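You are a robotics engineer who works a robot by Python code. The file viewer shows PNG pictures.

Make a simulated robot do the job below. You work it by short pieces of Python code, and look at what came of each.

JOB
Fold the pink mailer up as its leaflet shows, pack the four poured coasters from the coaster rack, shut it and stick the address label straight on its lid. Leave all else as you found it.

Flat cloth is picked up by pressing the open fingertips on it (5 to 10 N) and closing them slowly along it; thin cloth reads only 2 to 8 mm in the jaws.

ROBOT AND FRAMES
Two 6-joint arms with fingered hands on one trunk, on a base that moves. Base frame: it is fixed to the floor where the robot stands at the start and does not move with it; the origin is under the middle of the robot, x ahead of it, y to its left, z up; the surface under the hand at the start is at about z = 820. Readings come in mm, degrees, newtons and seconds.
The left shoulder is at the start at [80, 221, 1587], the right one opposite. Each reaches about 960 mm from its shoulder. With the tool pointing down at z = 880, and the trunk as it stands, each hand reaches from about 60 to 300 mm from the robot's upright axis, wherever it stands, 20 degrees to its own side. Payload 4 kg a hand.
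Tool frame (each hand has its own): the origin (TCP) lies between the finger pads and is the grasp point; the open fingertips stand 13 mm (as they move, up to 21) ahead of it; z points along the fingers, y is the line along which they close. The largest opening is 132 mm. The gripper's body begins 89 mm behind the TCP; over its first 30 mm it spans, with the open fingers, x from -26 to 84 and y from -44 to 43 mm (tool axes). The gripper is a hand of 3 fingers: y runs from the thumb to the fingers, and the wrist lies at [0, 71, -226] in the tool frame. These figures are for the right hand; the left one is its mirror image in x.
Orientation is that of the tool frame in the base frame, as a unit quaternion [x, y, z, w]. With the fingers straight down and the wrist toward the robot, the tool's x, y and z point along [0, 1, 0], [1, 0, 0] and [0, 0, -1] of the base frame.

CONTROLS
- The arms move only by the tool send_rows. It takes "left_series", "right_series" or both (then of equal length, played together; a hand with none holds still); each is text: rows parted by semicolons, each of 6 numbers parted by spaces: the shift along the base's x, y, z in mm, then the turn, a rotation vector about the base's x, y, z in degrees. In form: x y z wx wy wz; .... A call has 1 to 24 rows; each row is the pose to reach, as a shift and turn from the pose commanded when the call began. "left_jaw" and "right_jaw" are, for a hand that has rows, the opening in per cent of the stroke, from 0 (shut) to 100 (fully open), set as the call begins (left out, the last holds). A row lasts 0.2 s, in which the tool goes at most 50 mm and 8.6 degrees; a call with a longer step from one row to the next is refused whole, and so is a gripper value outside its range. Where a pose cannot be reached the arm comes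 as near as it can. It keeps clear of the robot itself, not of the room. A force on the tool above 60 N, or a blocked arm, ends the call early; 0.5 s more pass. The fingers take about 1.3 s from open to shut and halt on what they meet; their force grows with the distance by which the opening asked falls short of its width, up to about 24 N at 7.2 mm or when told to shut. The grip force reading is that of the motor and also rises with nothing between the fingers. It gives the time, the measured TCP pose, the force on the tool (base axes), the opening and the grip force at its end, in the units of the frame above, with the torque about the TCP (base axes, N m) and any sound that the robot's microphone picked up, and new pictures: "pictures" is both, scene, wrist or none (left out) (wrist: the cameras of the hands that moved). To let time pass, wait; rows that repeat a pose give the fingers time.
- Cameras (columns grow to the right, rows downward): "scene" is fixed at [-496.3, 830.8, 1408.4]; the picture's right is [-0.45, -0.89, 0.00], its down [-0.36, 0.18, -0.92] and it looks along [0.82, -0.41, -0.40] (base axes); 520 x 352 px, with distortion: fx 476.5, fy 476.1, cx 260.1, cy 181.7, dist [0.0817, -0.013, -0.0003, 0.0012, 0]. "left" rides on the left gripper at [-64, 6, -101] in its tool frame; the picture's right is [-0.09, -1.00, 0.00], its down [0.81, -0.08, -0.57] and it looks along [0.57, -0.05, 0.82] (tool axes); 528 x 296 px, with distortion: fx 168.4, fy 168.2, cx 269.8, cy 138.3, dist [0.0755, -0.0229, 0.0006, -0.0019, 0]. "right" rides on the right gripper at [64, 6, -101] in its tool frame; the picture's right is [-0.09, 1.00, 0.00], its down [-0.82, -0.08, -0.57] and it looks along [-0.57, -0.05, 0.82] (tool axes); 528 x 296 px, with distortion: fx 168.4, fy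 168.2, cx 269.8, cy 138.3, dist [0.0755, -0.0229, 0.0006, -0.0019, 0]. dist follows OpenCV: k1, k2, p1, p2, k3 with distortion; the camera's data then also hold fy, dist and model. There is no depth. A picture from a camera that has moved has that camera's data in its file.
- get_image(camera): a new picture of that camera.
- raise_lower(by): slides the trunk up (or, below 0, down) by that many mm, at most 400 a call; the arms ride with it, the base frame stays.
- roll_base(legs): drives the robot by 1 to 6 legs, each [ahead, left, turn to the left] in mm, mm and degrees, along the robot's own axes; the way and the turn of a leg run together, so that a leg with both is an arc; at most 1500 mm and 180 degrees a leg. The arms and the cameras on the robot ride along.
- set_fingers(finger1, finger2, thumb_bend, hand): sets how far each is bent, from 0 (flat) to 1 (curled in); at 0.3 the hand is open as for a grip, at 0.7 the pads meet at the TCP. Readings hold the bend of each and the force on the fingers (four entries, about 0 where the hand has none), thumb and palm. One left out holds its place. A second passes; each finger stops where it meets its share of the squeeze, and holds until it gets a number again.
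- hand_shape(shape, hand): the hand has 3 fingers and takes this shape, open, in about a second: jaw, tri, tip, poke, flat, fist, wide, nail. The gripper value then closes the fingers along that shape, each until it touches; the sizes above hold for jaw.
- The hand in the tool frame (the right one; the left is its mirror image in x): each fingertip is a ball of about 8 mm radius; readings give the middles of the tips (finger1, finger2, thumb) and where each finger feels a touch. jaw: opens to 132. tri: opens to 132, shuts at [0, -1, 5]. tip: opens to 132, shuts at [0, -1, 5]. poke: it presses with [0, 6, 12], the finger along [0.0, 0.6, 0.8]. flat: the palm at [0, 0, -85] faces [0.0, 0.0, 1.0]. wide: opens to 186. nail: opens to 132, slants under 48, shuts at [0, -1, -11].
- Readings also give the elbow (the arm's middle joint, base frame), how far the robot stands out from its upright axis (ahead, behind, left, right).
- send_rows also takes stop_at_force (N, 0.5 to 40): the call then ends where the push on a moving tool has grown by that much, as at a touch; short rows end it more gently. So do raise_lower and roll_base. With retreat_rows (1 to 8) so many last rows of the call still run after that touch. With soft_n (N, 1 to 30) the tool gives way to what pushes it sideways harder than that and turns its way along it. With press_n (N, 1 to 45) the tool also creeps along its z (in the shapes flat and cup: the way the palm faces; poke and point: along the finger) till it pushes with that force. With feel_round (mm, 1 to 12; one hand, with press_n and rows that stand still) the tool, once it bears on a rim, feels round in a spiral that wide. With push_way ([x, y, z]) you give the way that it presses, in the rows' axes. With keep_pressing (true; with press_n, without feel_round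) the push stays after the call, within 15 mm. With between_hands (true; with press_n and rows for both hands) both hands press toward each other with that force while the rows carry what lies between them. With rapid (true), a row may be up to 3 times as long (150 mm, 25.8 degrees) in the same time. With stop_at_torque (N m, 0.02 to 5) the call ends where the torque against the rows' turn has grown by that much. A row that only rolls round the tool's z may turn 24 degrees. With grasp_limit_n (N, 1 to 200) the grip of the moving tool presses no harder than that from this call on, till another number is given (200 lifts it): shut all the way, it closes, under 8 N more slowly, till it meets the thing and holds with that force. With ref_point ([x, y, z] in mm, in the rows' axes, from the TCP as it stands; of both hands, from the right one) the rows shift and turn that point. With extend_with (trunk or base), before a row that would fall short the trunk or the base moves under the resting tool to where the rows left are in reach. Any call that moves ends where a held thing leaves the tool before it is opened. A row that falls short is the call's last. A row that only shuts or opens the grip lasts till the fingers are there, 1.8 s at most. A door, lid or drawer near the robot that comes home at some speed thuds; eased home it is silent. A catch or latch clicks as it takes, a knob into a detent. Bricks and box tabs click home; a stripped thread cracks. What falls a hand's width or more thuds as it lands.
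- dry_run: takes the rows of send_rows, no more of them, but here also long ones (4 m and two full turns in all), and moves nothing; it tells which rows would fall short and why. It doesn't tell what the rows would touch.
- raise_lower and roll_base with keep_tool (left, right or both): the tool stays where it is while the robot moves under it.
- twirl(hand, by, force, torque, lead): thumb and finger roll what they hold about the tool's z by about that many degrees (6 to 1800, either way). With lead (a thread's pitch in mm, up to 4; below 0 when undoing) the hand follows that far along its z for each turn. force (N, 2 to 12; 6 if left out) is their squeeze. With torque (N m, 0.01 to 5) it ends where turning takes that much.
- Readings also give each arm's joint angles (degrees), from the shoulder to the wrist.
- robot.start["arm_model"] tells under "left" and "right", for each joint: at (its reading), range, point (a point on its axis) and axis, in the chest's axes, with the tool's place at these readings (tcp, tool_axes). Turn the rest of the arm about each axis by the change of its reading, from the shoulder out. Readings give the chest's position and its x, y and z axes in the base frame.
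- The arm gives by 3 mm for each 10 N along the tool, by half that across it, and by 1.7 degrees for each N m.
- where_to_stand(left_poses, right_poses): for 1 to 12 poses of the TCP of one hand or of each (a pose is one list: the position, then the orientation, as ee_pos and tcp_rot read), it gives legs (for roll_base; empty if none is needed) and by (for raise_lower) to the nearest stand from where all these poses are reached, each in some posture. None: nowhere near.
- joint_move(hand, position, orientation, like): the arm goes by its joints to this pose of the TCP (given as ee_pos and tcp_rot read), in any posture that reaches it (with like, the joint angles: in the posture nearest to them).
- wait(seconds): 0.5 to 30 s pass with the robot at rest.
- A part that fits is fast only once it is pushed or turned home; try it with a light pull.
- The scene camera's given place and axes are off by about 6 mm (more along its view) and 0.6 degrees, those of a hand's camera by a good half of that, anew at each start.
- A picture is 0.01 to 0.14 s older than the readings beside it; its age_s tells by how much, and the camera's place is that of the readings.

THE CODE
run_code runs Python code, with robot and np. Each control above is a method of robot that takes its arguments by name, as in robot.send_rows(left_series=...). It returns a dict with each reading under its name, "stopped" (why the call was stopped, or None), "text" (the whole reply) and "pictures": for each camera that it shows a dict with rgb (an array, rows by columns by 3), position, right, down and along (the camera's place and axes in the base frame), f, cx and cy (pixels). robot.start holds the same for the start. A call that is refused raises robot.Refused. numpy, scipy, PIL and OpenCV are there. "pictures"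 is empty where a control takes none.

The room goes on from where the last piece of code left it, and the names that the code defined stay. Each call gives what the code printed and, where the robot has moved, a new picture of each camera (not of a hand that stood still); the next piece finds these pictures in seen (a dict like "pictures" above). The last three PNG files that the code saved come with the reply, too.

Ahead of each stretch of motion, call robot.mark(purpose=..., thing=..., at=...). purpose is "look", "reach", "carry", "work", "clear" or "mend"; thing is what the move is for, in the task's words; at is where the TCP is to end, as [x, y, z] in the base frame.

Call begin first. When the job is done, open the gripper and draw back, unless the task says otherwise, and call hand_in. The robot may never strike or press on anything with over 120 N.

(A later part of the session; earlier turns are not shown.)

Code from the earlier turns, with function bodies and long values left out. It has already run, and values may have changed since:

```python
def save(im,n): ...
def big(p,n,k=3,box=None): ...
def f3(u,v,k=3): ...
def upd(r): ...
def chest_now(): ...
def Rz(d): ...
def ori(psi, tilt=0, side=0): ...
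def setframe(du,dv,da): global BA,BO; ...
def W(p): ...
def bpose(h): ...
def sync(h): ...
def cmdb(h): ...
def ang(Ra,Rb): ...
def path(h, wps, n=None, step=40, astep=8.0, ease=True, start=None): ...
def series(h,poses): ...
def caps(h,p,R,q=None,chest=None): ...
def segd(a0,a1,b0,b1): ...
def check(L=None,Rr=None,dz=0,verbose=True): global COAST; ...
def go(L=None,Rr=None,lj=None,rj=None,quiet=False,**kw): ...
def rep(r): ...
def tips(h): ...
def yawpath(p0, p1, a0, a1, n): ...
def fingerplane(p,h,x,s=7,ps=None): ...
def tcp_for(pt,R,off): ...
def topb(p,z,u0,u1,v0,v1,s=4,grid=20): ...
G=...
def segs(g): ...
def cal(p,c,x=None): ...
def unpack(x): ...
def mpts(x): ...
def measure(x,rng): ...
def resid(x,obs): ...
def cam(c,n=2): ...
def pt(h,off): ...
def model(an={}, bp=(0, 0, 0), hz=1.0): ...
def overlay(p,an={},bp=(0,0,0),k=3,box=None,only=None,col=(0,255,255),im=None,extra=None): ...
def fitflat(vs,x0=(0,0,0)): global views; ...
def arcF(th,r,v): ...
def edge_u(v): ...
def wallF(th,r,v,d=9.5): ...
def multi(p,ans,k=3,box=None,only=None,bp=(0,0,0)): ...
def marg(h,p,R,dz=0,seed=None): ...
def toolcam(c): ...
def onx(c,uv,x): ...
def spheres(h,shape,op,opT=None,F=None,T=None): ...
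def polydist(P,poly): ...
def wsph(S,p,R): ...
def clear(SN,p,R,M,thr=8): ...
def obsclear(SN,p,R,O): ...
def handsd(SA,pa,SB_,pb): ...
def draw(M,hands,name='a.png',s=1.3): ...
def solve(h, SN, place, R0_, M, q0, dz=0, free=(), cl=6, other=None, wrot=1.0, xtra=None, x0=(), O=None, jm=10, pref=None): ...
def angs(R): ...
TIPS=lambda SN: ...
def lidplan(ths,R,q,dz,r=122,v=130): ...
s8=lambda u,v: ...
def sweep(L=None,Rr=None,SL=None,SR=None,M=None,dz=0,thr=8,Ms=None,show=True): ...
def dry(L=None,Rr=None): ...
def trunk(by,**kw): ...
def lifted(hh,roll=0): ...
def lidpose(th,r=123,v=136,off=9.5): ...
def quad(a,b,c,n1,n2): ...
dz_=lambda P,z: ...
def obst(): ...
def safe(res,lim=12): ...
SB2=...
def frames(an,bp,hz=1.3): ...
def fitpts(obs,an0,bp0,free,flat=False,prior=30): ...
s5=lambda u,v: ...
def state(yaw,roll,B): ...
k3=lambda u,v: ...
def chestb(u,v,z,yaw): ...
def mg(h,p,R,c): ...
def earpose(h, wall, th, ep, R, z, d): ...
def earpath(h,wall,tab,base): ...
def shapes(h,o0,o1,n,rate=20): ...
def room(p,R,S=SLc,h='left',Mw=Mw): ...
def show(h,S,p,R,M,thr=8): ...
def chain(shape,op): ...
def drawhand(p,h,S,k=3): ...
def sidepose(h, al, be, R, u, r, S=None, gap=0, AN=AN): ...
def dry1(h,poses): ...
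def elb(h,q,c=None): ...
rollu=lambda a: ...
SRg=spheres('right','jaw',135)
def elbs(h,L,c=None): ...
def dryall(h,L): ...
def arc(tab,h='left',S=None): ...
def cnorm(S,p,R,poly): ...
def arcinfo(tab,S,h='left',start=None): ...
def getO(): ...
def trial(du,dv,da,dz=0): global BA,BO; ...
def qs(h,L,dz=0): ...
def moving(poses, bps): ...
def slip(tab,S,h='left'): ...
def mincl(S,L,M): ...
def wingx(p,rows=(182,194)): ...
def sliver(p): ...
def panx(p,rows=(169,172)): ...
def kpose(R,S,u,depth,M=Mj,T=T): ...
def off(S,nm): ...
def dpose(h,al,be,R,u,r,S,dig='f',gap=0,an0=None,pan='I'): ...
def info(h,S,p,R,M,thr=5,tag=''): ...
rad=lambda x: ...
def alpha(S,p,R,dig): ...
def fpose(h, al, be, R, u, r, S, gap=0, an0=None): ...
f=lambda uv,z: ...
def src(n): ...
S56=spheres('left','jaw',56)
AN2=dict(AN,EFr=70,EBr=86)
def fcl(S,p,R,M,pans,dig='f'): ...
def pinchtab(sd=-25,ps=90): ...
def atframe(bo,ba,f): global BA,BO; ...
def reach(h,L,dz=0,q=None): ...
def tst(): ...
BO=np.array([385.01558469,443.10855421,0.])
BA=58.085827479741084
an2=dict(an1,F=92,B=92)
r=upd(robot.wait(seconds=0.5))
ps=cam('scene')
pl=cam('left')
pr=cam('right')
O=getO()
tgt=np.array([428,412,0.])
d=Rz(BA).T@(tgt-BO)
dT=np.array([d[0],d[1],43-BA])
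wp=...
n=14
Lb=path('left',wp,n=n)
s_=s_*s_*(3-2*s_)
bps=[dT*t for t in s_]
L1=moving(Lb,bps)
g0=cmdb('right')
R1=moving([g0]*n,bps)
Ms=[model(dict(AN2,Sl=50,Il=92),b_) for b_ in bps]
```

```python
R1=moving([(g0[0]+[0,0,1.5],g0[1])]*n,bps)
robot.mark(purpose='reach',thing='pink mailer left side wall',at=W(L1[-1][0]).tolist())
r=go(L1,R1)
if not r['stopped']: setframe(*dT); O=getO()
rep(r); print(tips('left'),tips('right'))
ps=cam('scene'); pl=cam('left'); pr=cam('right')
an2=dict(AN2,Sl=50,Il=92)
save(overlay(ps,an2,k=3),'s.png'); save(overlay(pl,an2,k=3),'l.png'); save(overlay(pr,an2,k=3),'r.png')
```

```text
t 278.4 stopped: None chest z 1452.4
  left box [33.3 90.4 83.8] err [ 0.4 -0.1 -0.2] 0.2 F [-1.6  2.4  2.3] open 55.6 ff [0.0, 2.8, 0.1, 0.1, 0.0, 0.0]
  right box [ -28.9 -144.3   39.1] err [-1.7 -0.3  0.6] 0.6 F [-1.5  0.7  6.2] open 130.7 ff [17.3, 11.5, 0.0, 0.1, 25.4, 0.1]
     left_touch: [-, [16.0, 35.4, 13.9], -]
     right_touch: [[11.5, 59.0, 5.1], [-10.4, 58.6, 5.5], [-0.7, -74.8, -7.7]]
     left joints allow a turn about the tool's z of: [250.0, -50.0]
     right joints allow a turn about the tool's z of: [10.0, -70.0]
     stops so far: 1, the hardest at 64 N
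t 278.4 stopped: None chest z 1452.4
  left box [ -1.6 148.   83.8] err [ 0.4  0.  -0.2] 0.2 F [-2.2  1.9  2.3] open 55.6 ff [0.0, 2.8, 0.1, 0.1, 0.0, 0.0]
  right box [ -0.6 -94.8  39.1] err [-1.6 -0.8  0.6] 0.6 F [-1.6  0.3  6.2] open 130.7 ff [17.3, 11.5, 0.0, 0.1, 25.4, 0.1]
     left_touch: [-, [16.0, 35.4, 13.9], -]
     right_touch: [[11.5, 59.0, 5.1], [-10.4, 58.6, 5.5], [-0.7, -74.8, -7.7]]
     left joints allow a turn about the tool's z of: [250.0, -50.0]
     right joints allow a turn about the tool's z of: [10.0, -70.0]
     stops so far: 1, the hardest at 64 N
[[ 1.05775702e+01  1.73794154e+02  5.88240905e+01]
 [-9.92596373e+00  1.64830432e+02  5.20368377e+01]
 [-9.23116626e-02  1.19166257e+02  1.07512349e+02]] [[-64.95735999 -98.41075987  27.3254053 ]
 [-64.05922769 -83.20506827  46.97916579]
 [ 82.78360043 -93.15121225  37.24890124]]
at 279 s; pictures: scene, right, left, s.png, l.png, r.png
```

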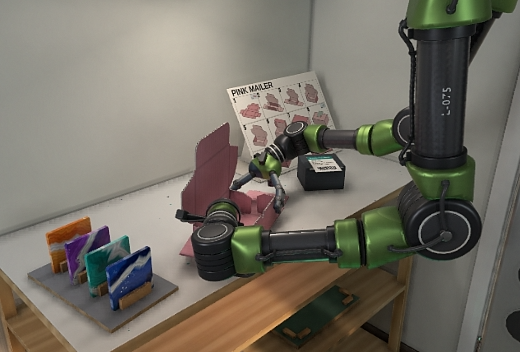

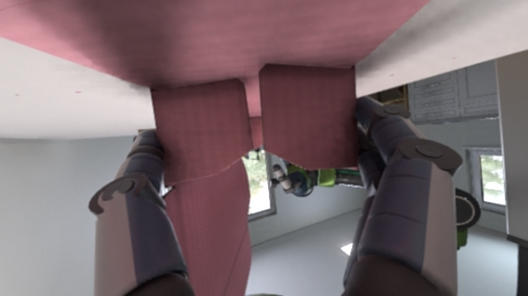

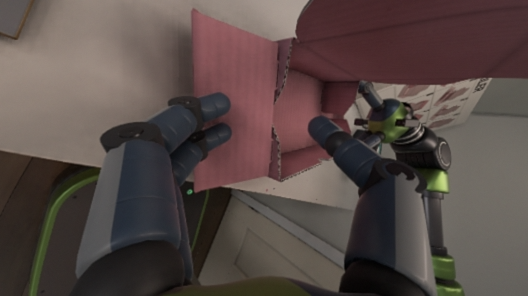

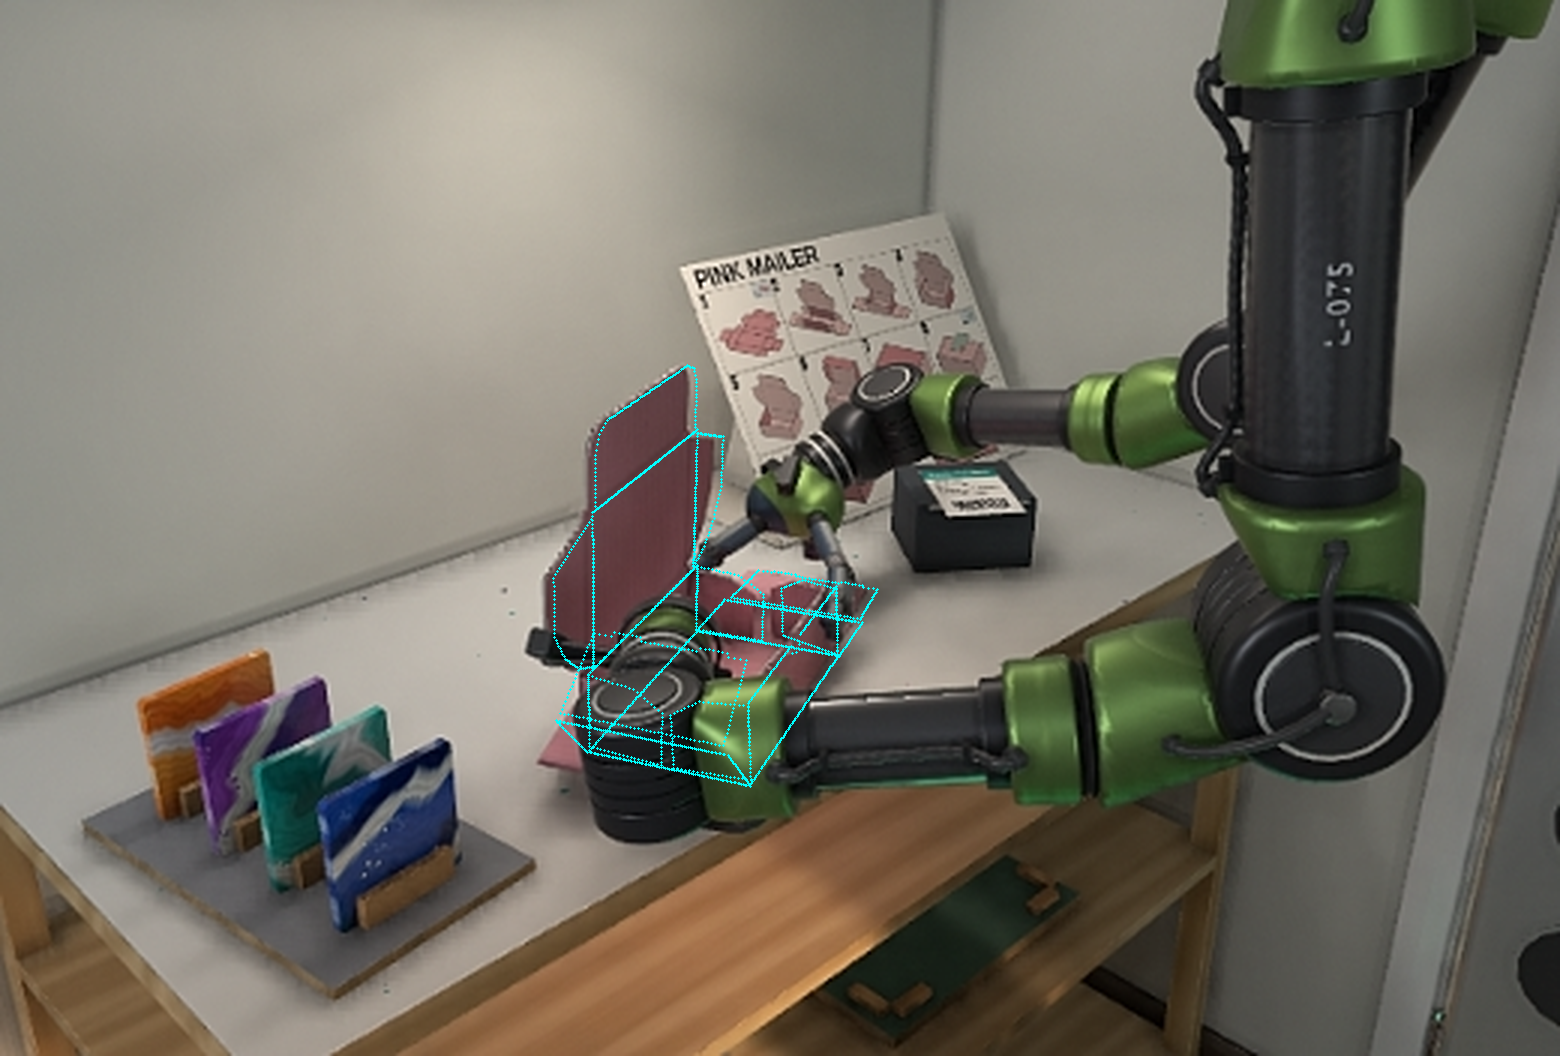

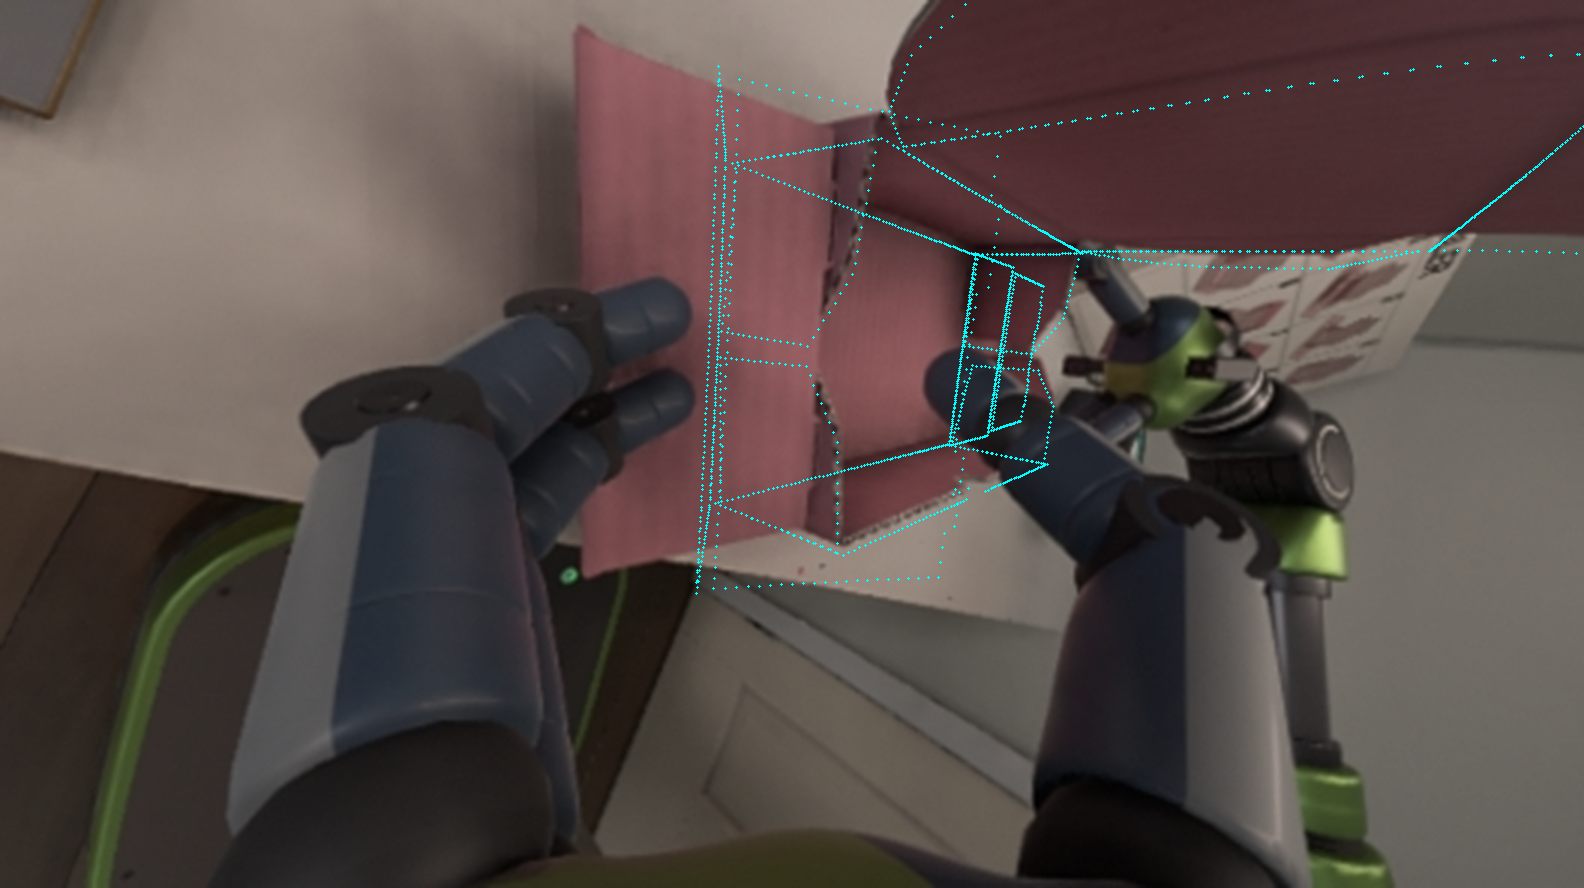

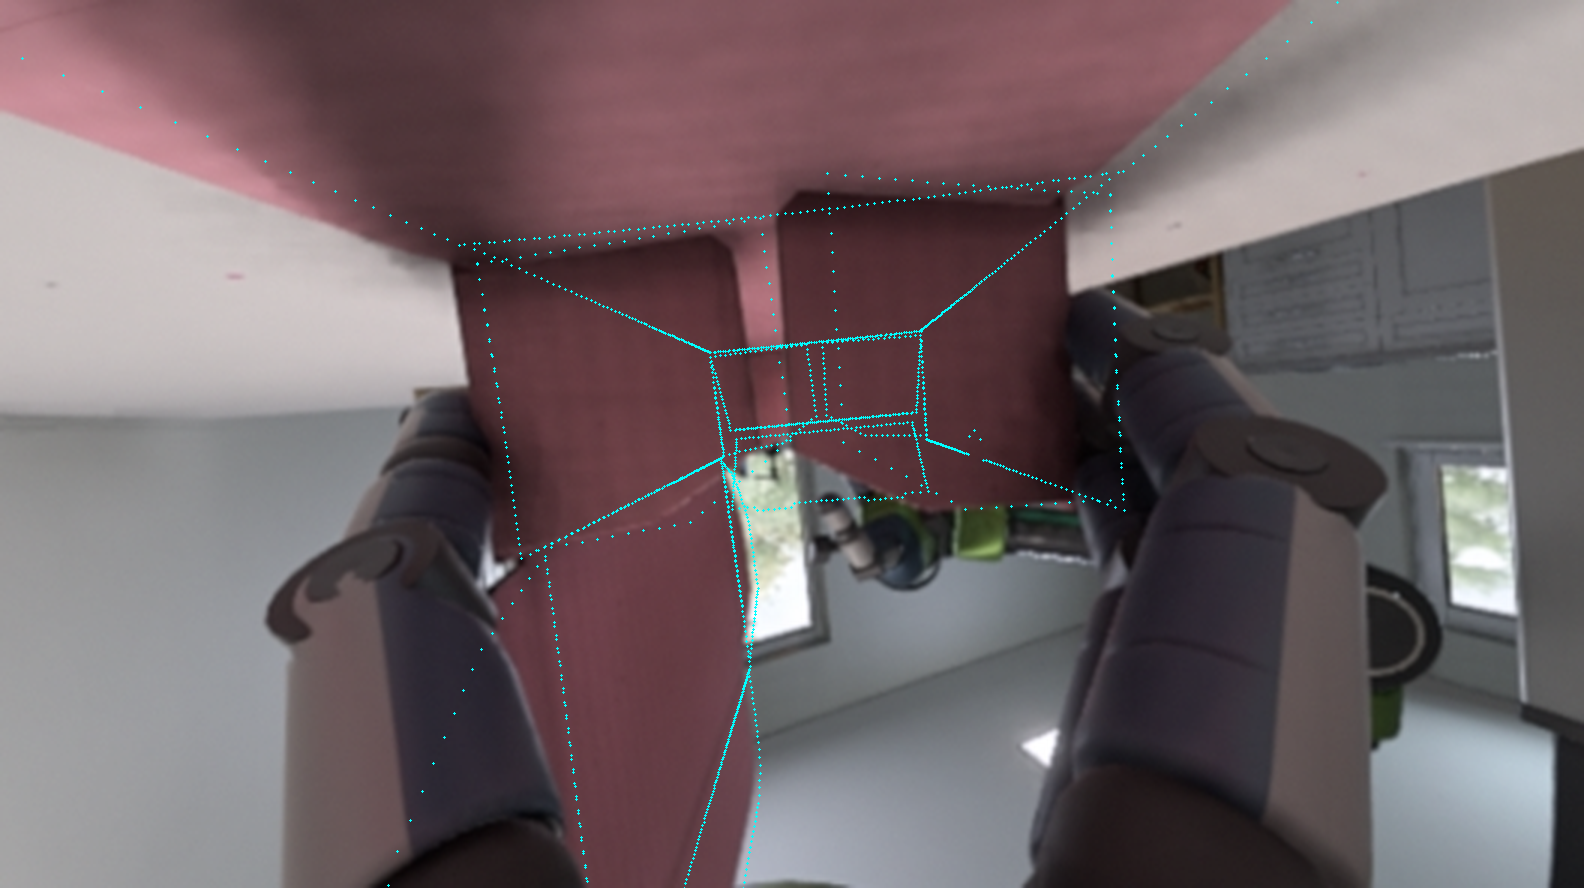

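```python
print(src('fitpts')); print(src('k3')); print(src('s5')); print(SB2); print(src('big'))
big(pl,'l.png',k=8,box=(180,0,380,210)); big(ps,'s.png',k=8,box=(165,110,310,290))
```

```text
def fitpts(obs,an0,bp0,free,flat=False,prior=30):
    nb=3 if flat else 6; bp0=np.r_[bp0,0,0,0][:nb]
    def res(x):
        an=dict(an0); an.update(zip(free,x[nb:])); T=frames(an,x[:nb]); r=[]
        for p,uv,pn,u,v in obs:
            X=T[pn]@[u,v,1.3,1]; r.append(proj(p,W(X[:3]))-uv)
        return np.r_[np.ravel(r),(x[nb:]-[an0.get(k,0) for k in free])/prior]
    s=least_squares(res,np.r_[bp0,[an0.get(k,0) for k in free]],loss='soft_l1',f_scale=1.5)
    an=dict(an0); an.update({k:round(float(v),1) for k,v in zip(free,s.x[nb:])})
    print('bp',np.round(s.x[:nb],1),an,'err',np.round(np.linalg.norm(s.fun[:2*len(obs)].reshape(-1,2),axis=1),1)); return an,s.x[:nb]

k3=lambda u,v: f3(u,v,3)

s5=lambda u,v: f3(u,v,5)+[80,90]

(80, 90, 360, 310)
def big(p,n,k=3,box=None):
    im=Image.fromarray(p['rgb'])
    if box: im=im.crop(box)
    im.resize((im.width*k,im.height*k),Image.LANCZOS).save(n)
at 279 s; pictures: l.png, s.png
```

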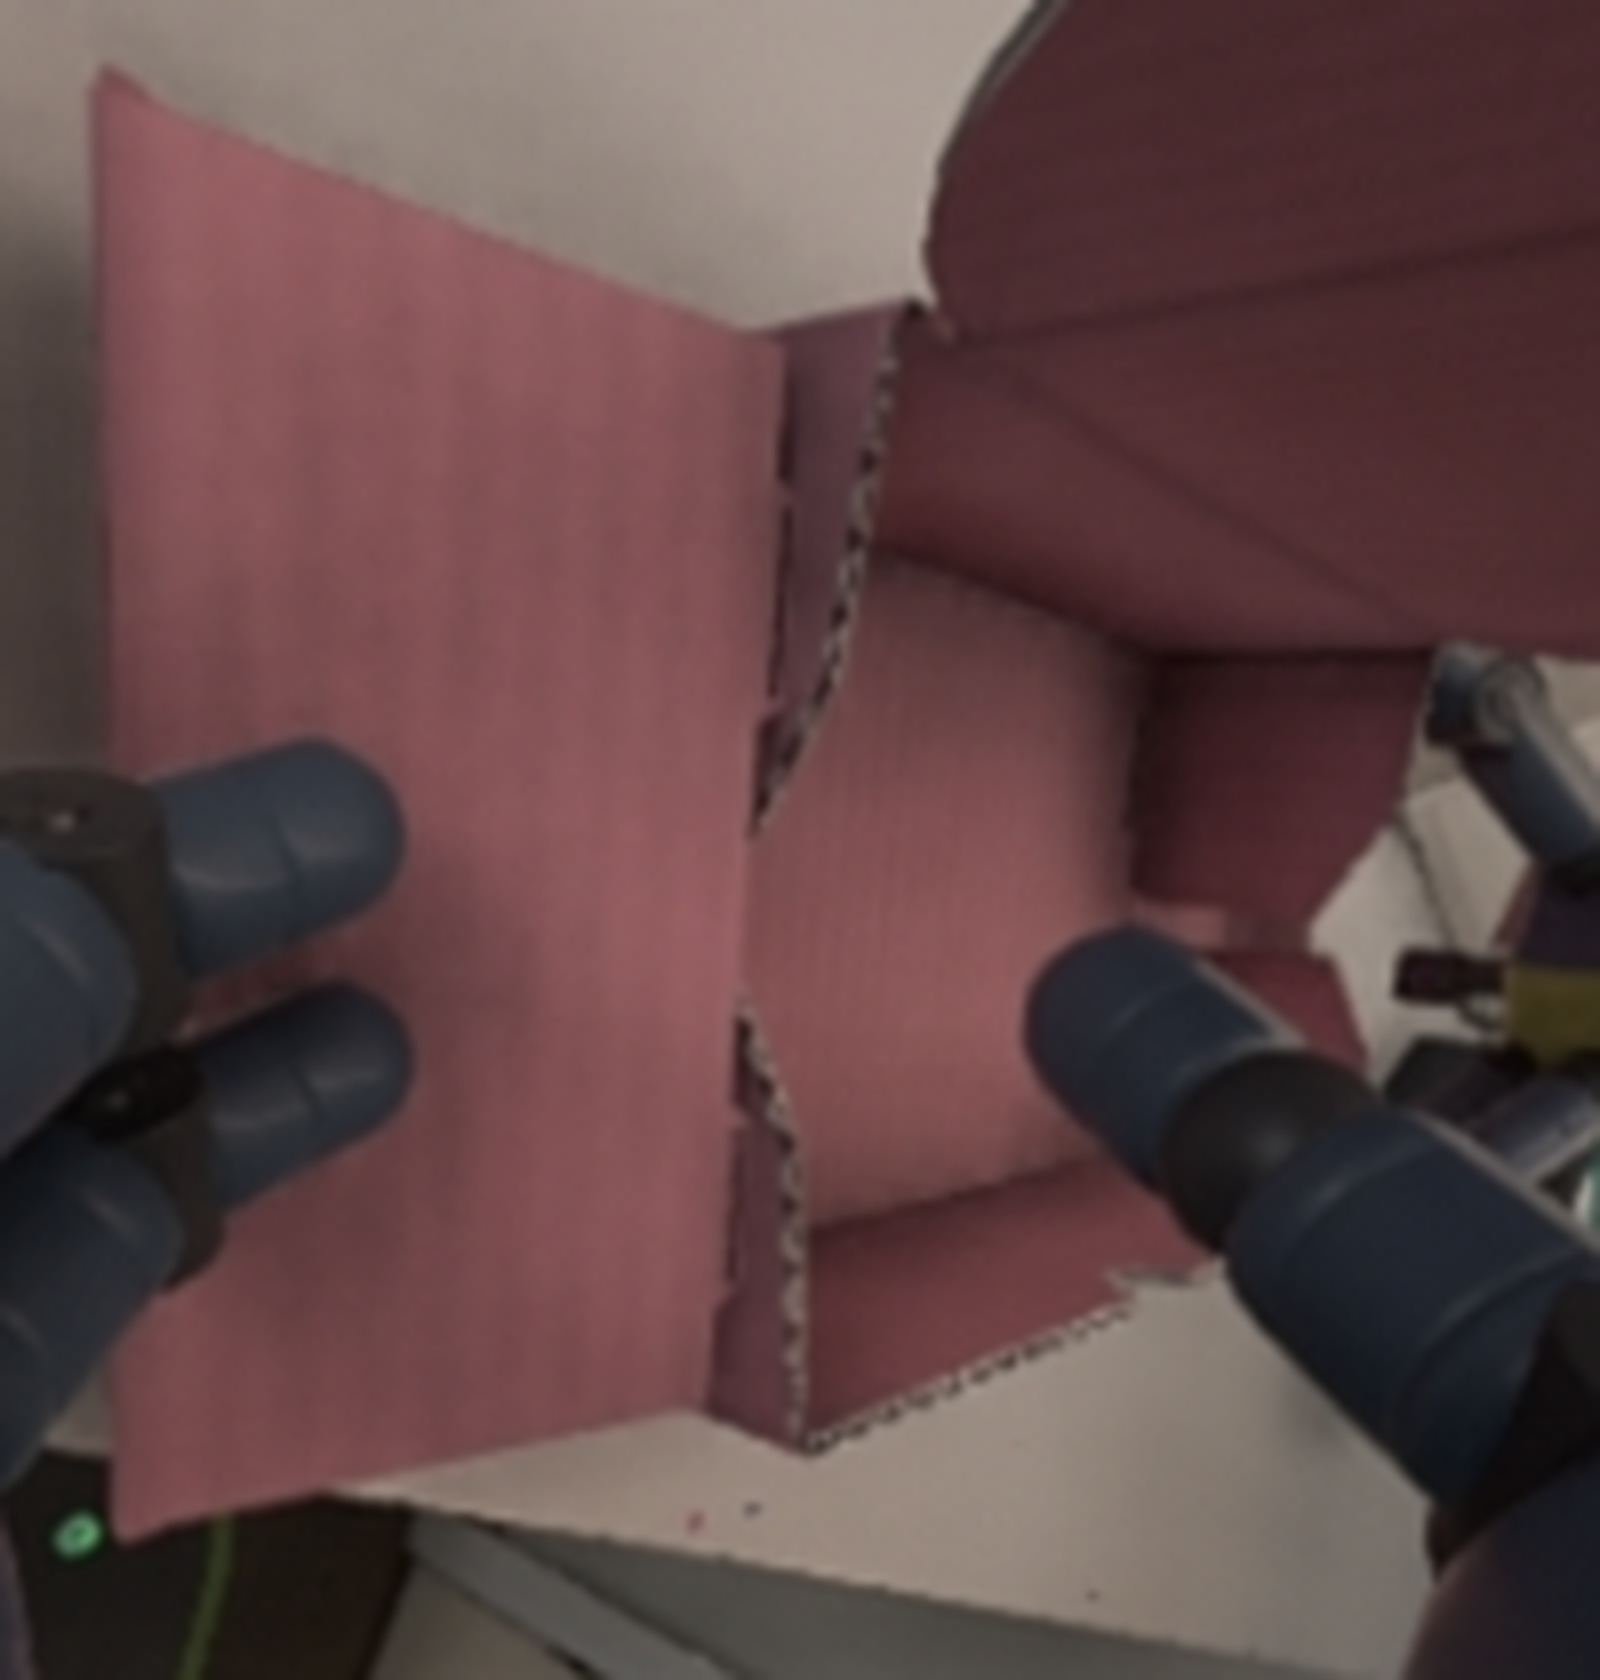

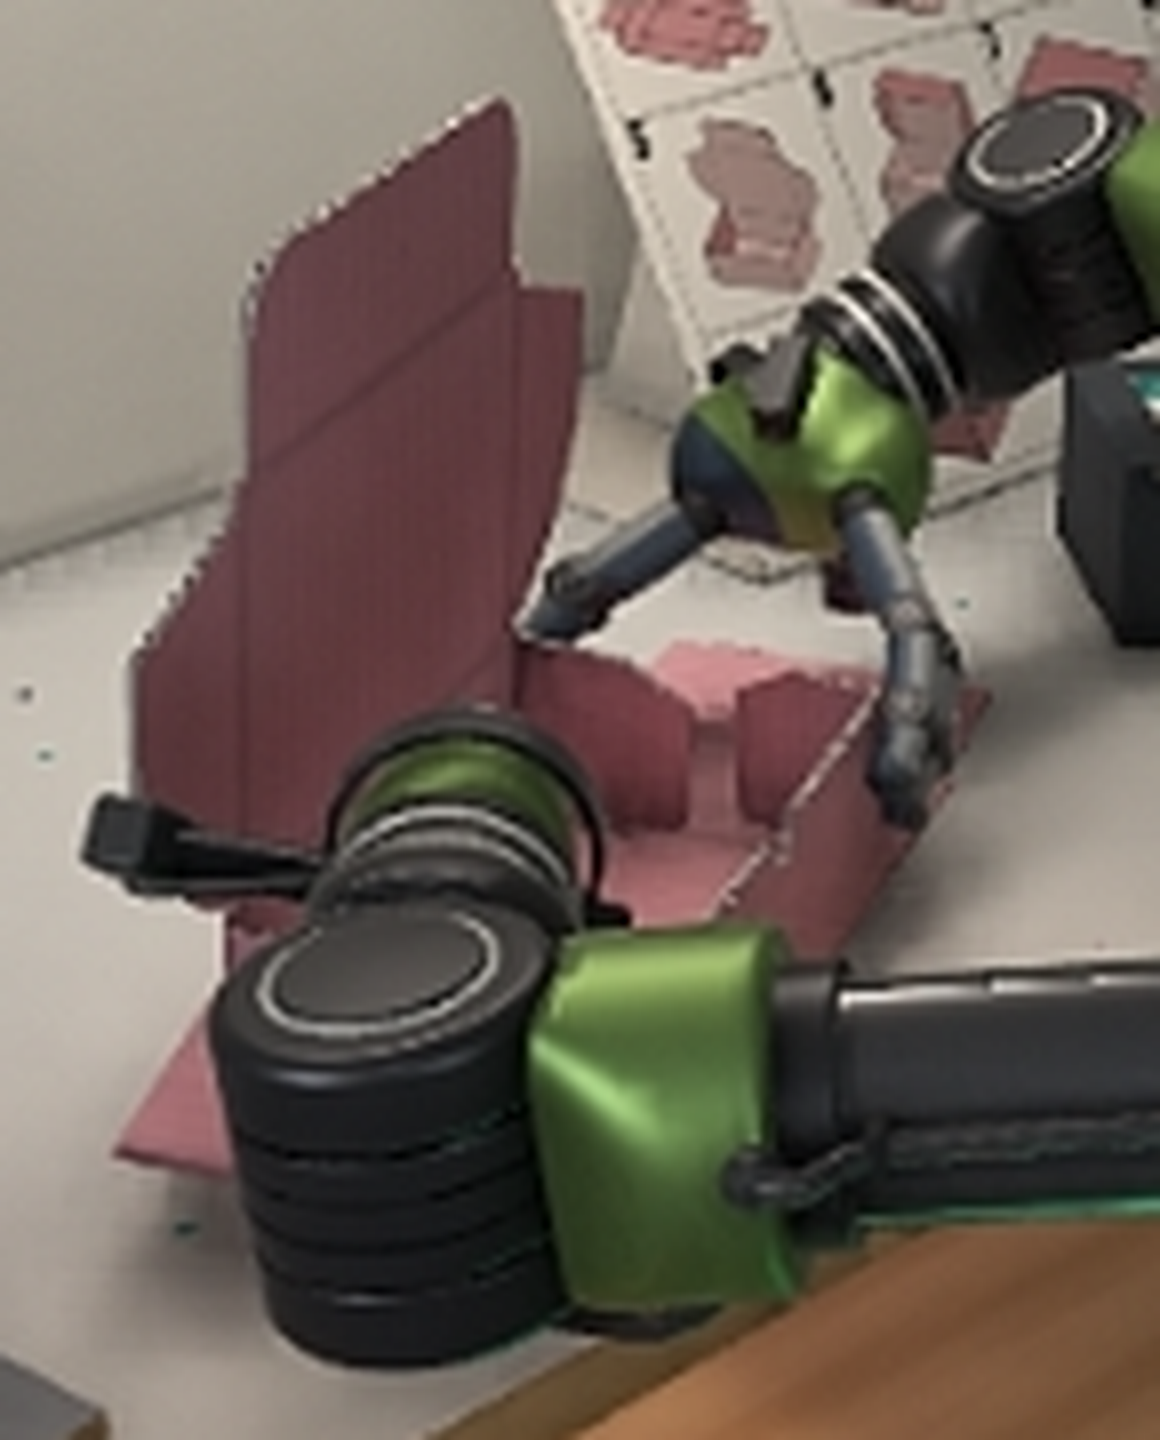

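```python
l8=lambda u,v: f3(u,v,8)+[180,0]
obs=[(pl,l8(103,72),'Il',63.7,G['s2']),(pl,l8(120,1535),'Il',-63.7,G['s2']),(pl,l8(782,345),'Il',61,G['so']),(pl,l8(708,1408),'Il',-61,G['so']),
     (pl,l8(805,1448),'F',-134.8,105),(pl,l8(912,305),'B',133.7,105),(pl,l8(1150,655),'base',65.3,-104),(pl,l8(1435,655),'B',133.7,-105),
     (pr,k3(452,262),'base',67.5,-106),(pr,k3(1066,192),'base',-67.5,-106),(pr,k3(500,558),'B',133.7,-106)]
an3,bp3=fitpts(obs,dict(an2,Sl=28,Il=145),(0,0,0),['Sl','Il','F','B'],flat=True)
an3,bp3_=fitpts(obs,dict(an2,Sl=28,Il=145),(0,0,0),['Sl','Il','F','B'])
p,R=cmdb('left')
L1=path('left',[(p+[0,8,10],R),(p+[0,24,12],R)],n=4)
print(dryall('left',L1),elbs('left',L1)); sweep(L1,None,S56,SRg,model(an2))
robot.mark(purpose='mend',thing='pink mailer left side wall',at=W(L1[-1][0]).tolist())
r=go(L1)
ps=cam('scene'); pl=cam('left'); pr=cam('right')
save(overlay(pl,an2,bp=bp3,k=3),'l.png'); big(pl,'l2.png',k=8,box=(180,0,380,210))
```

```text
bp [6.3 4.9 0.7] {'F': 92.4, 'B': 92.4, 'EFl': 88, 'EBl': 88, 'EFr': 70, 'EBr': 86, 'L': 0.6, 'Sl': 23.4, 'Il': 136.6} err [2.7 2.6 0.7 0.7 1.5 3.  0.9 2.6 0.5 0.6 1.1]
bp [ 6.3  5.6  0.7  1.4  0.8 -0.1] {'F': 93.3, 'B': 92.6, 'EFl': 88, 'EBl': 88, 'EFr': 70, 'EBr': 86, 'L': 0.6, 'Sl': 21.8, 'Il': 139.2} err [1.2 1.2 0.7 0.7 0.9 0.5 1.  2.4 0.6 0.2 1.3]
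every row is in reach [(25, 191), (25, 190), (28, 190), (30, 190)]
4 rows {'r J7': (14.1, 3)}
  end q {'left': [33, -14, 98, 89, -89, 67], 'right': [3, 11, 67, 66, -62, 158]}
t 279.9 stopped: None chest z 1452.4
  left box [ -1.5 171.3  93.8] err [ 0.5 -0.7 -2.2] 0.2 F [-0.8 -0.  -0.3] open 55.7 ff [0.1, 0.0, 0.0, 0.0, 0.0, 0.0]
  right box [ -0.6 -94.6  39.1] err [-1.6 -0.6  0.6] 0.6 F [-1.1 -0.2  6.5] open 130.7 ff [17.1, 11.2, 0.0, 0.1, 25.5, 0.0]
     right_touch: [[12.8, 58.9, 4.8], [-10.8, 59.3, 5.8], [-1.8, -74.0, -8.4]]
     left joints allow a turn about the tool's z of: [60.0, -50.0]
     stops so far: 1, the hardest at 64 N
at 280 s; pictures: scene, left, l.png, l2.png
```

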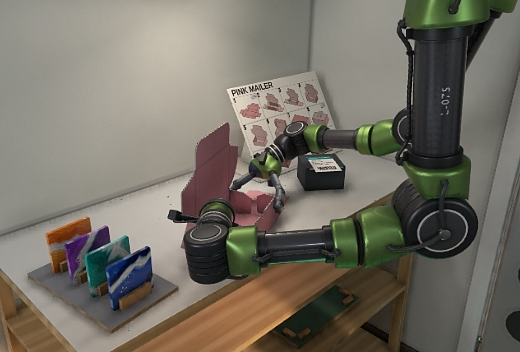

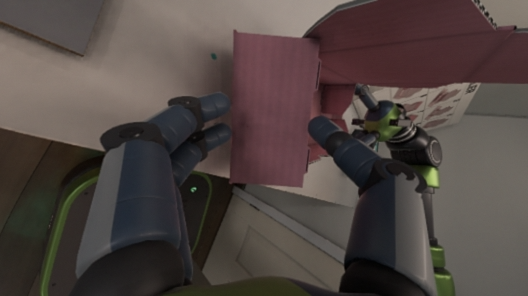

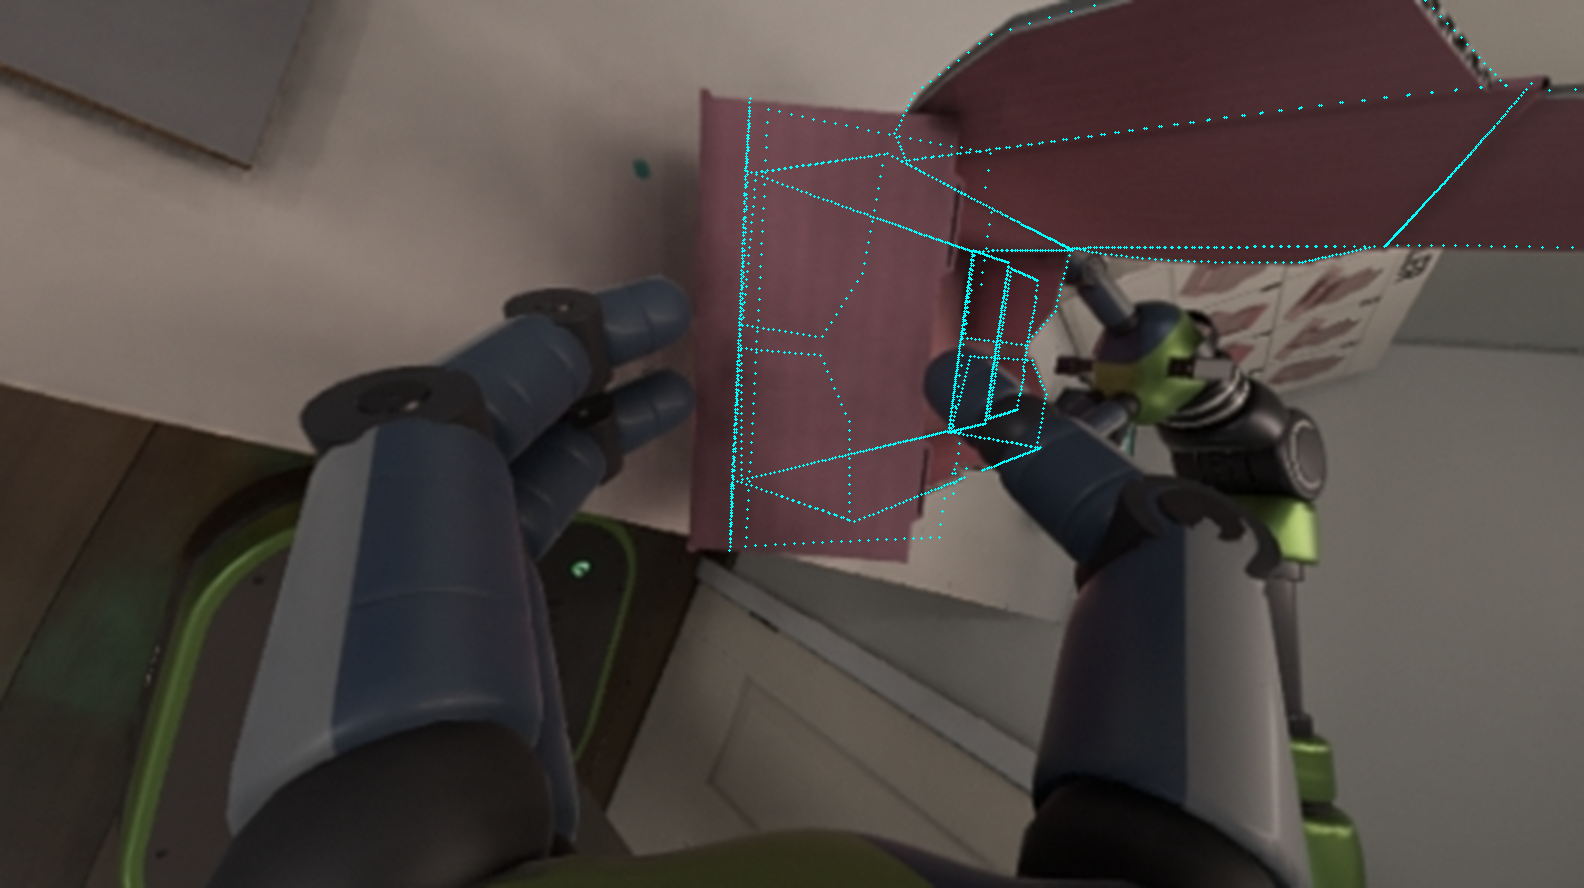

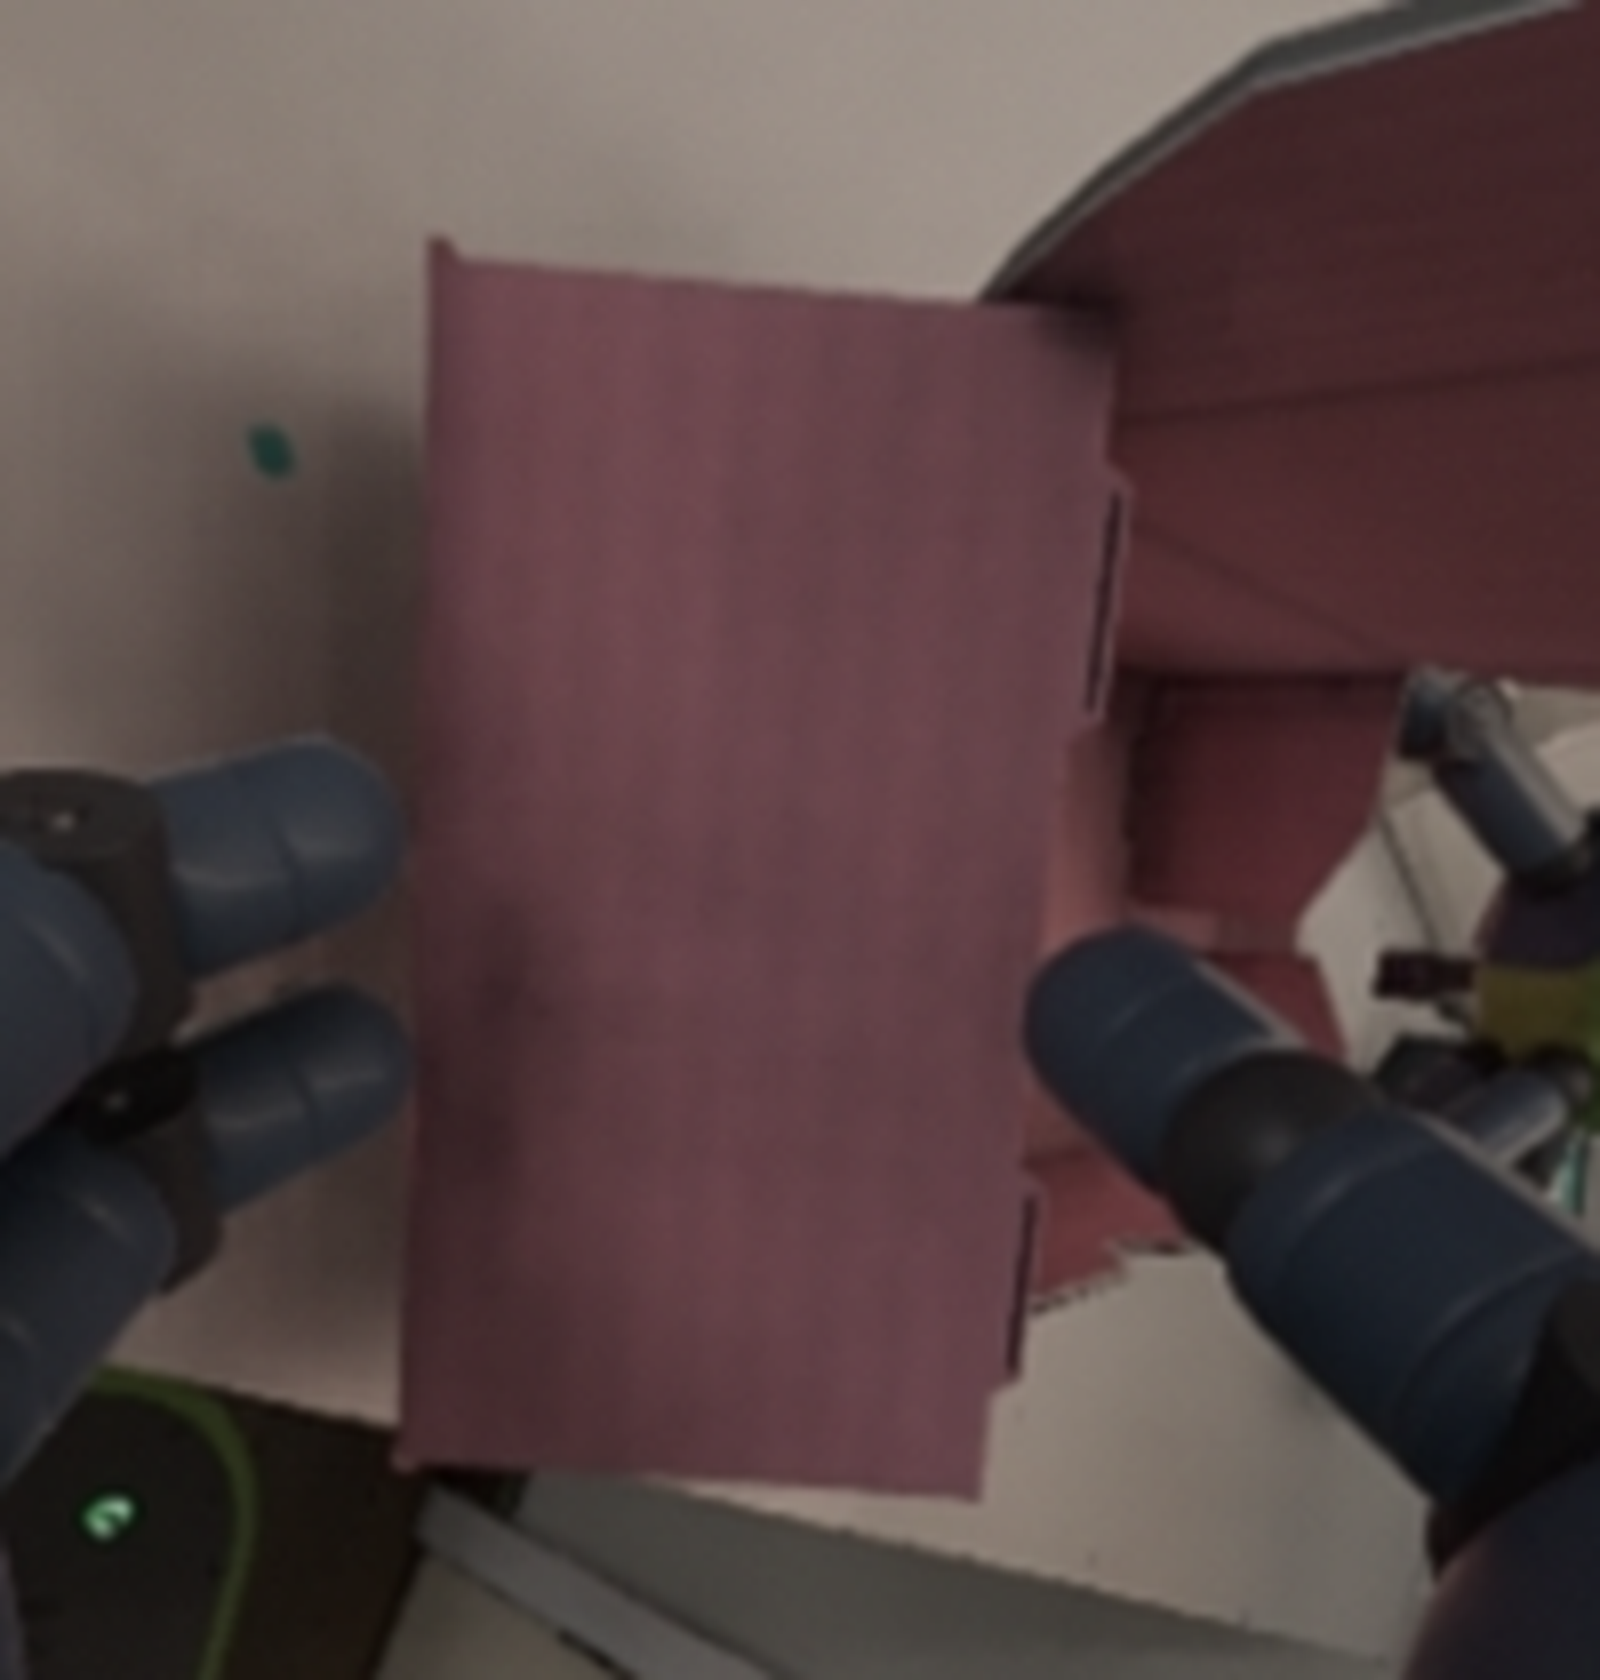

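```python
obs=[(pl,l8(435,240),'Sl',67.5,G['s1']),(pl,l8(398,1468),'Sl',-67.5,G['s1']),(pl,l8(1118,318),'Il',61,G['so']),(pl,l8(980,1497),'Il',-61,G['so']),
     (pl,l8(1150,675),'base',65.3,-104),(pl,l8(1408,678),'B',133.7,-105),(pl,k3(1545,82),'L',263.2,96.6),
     (pr,k3(452,262),'base',67.5,-106),(pr,k3(1066,192),'base',-67.5,-106),(pr,k3(500,558),'B',133.7,-106)]
an3,bp3=fitpts(obs,dict(an2,Sl=42,Il=95),bp3,['Sl','Il','F','B'],flat=True)
an3_,bp3_=fitpts(obs,dict(an2,Sl=42,Il=95),bp3,['Sl','Il','F','B'])
save(overlay(pl,an3_,bp=bp3_,k=3),'l.png'); save(overlay(pr,an3_,bp=bp3_,k=3),'r.png'); save(overlay(ps,an3_,bp=bp3_,k=5,box=SB2),'s.png')
```

```text
bp [6.5 5.2 0.7] {'F': 92.0, 'B': 92.0, 'EFl': 88, 'EBl': 88, 'EFr': 70, 'EBr': 86, 'L': 0.6, 'Sl': 38.3, 'Il': 87.6} err [1.4 1.1 1.5 0.7 0.4 2.3 3.8 0.4 0.2 0.6]
bp [ 6.4  5.1  0.6  0.9  0.4 -0. ] {'F': 92.0, 'B': 92.0, 'EFl': 88, 'EBl': 88, 'EFr': 70, 'EBr': 86, 'L': 0.6, 'Sl': 36.8, 'Il': 89.5} err [1.6 1.2 1.7 0.8 0.3 2.3 0.3 0.3 0.5 0.2]
at 280 s; pictures: l.png, r.png, s.png
```

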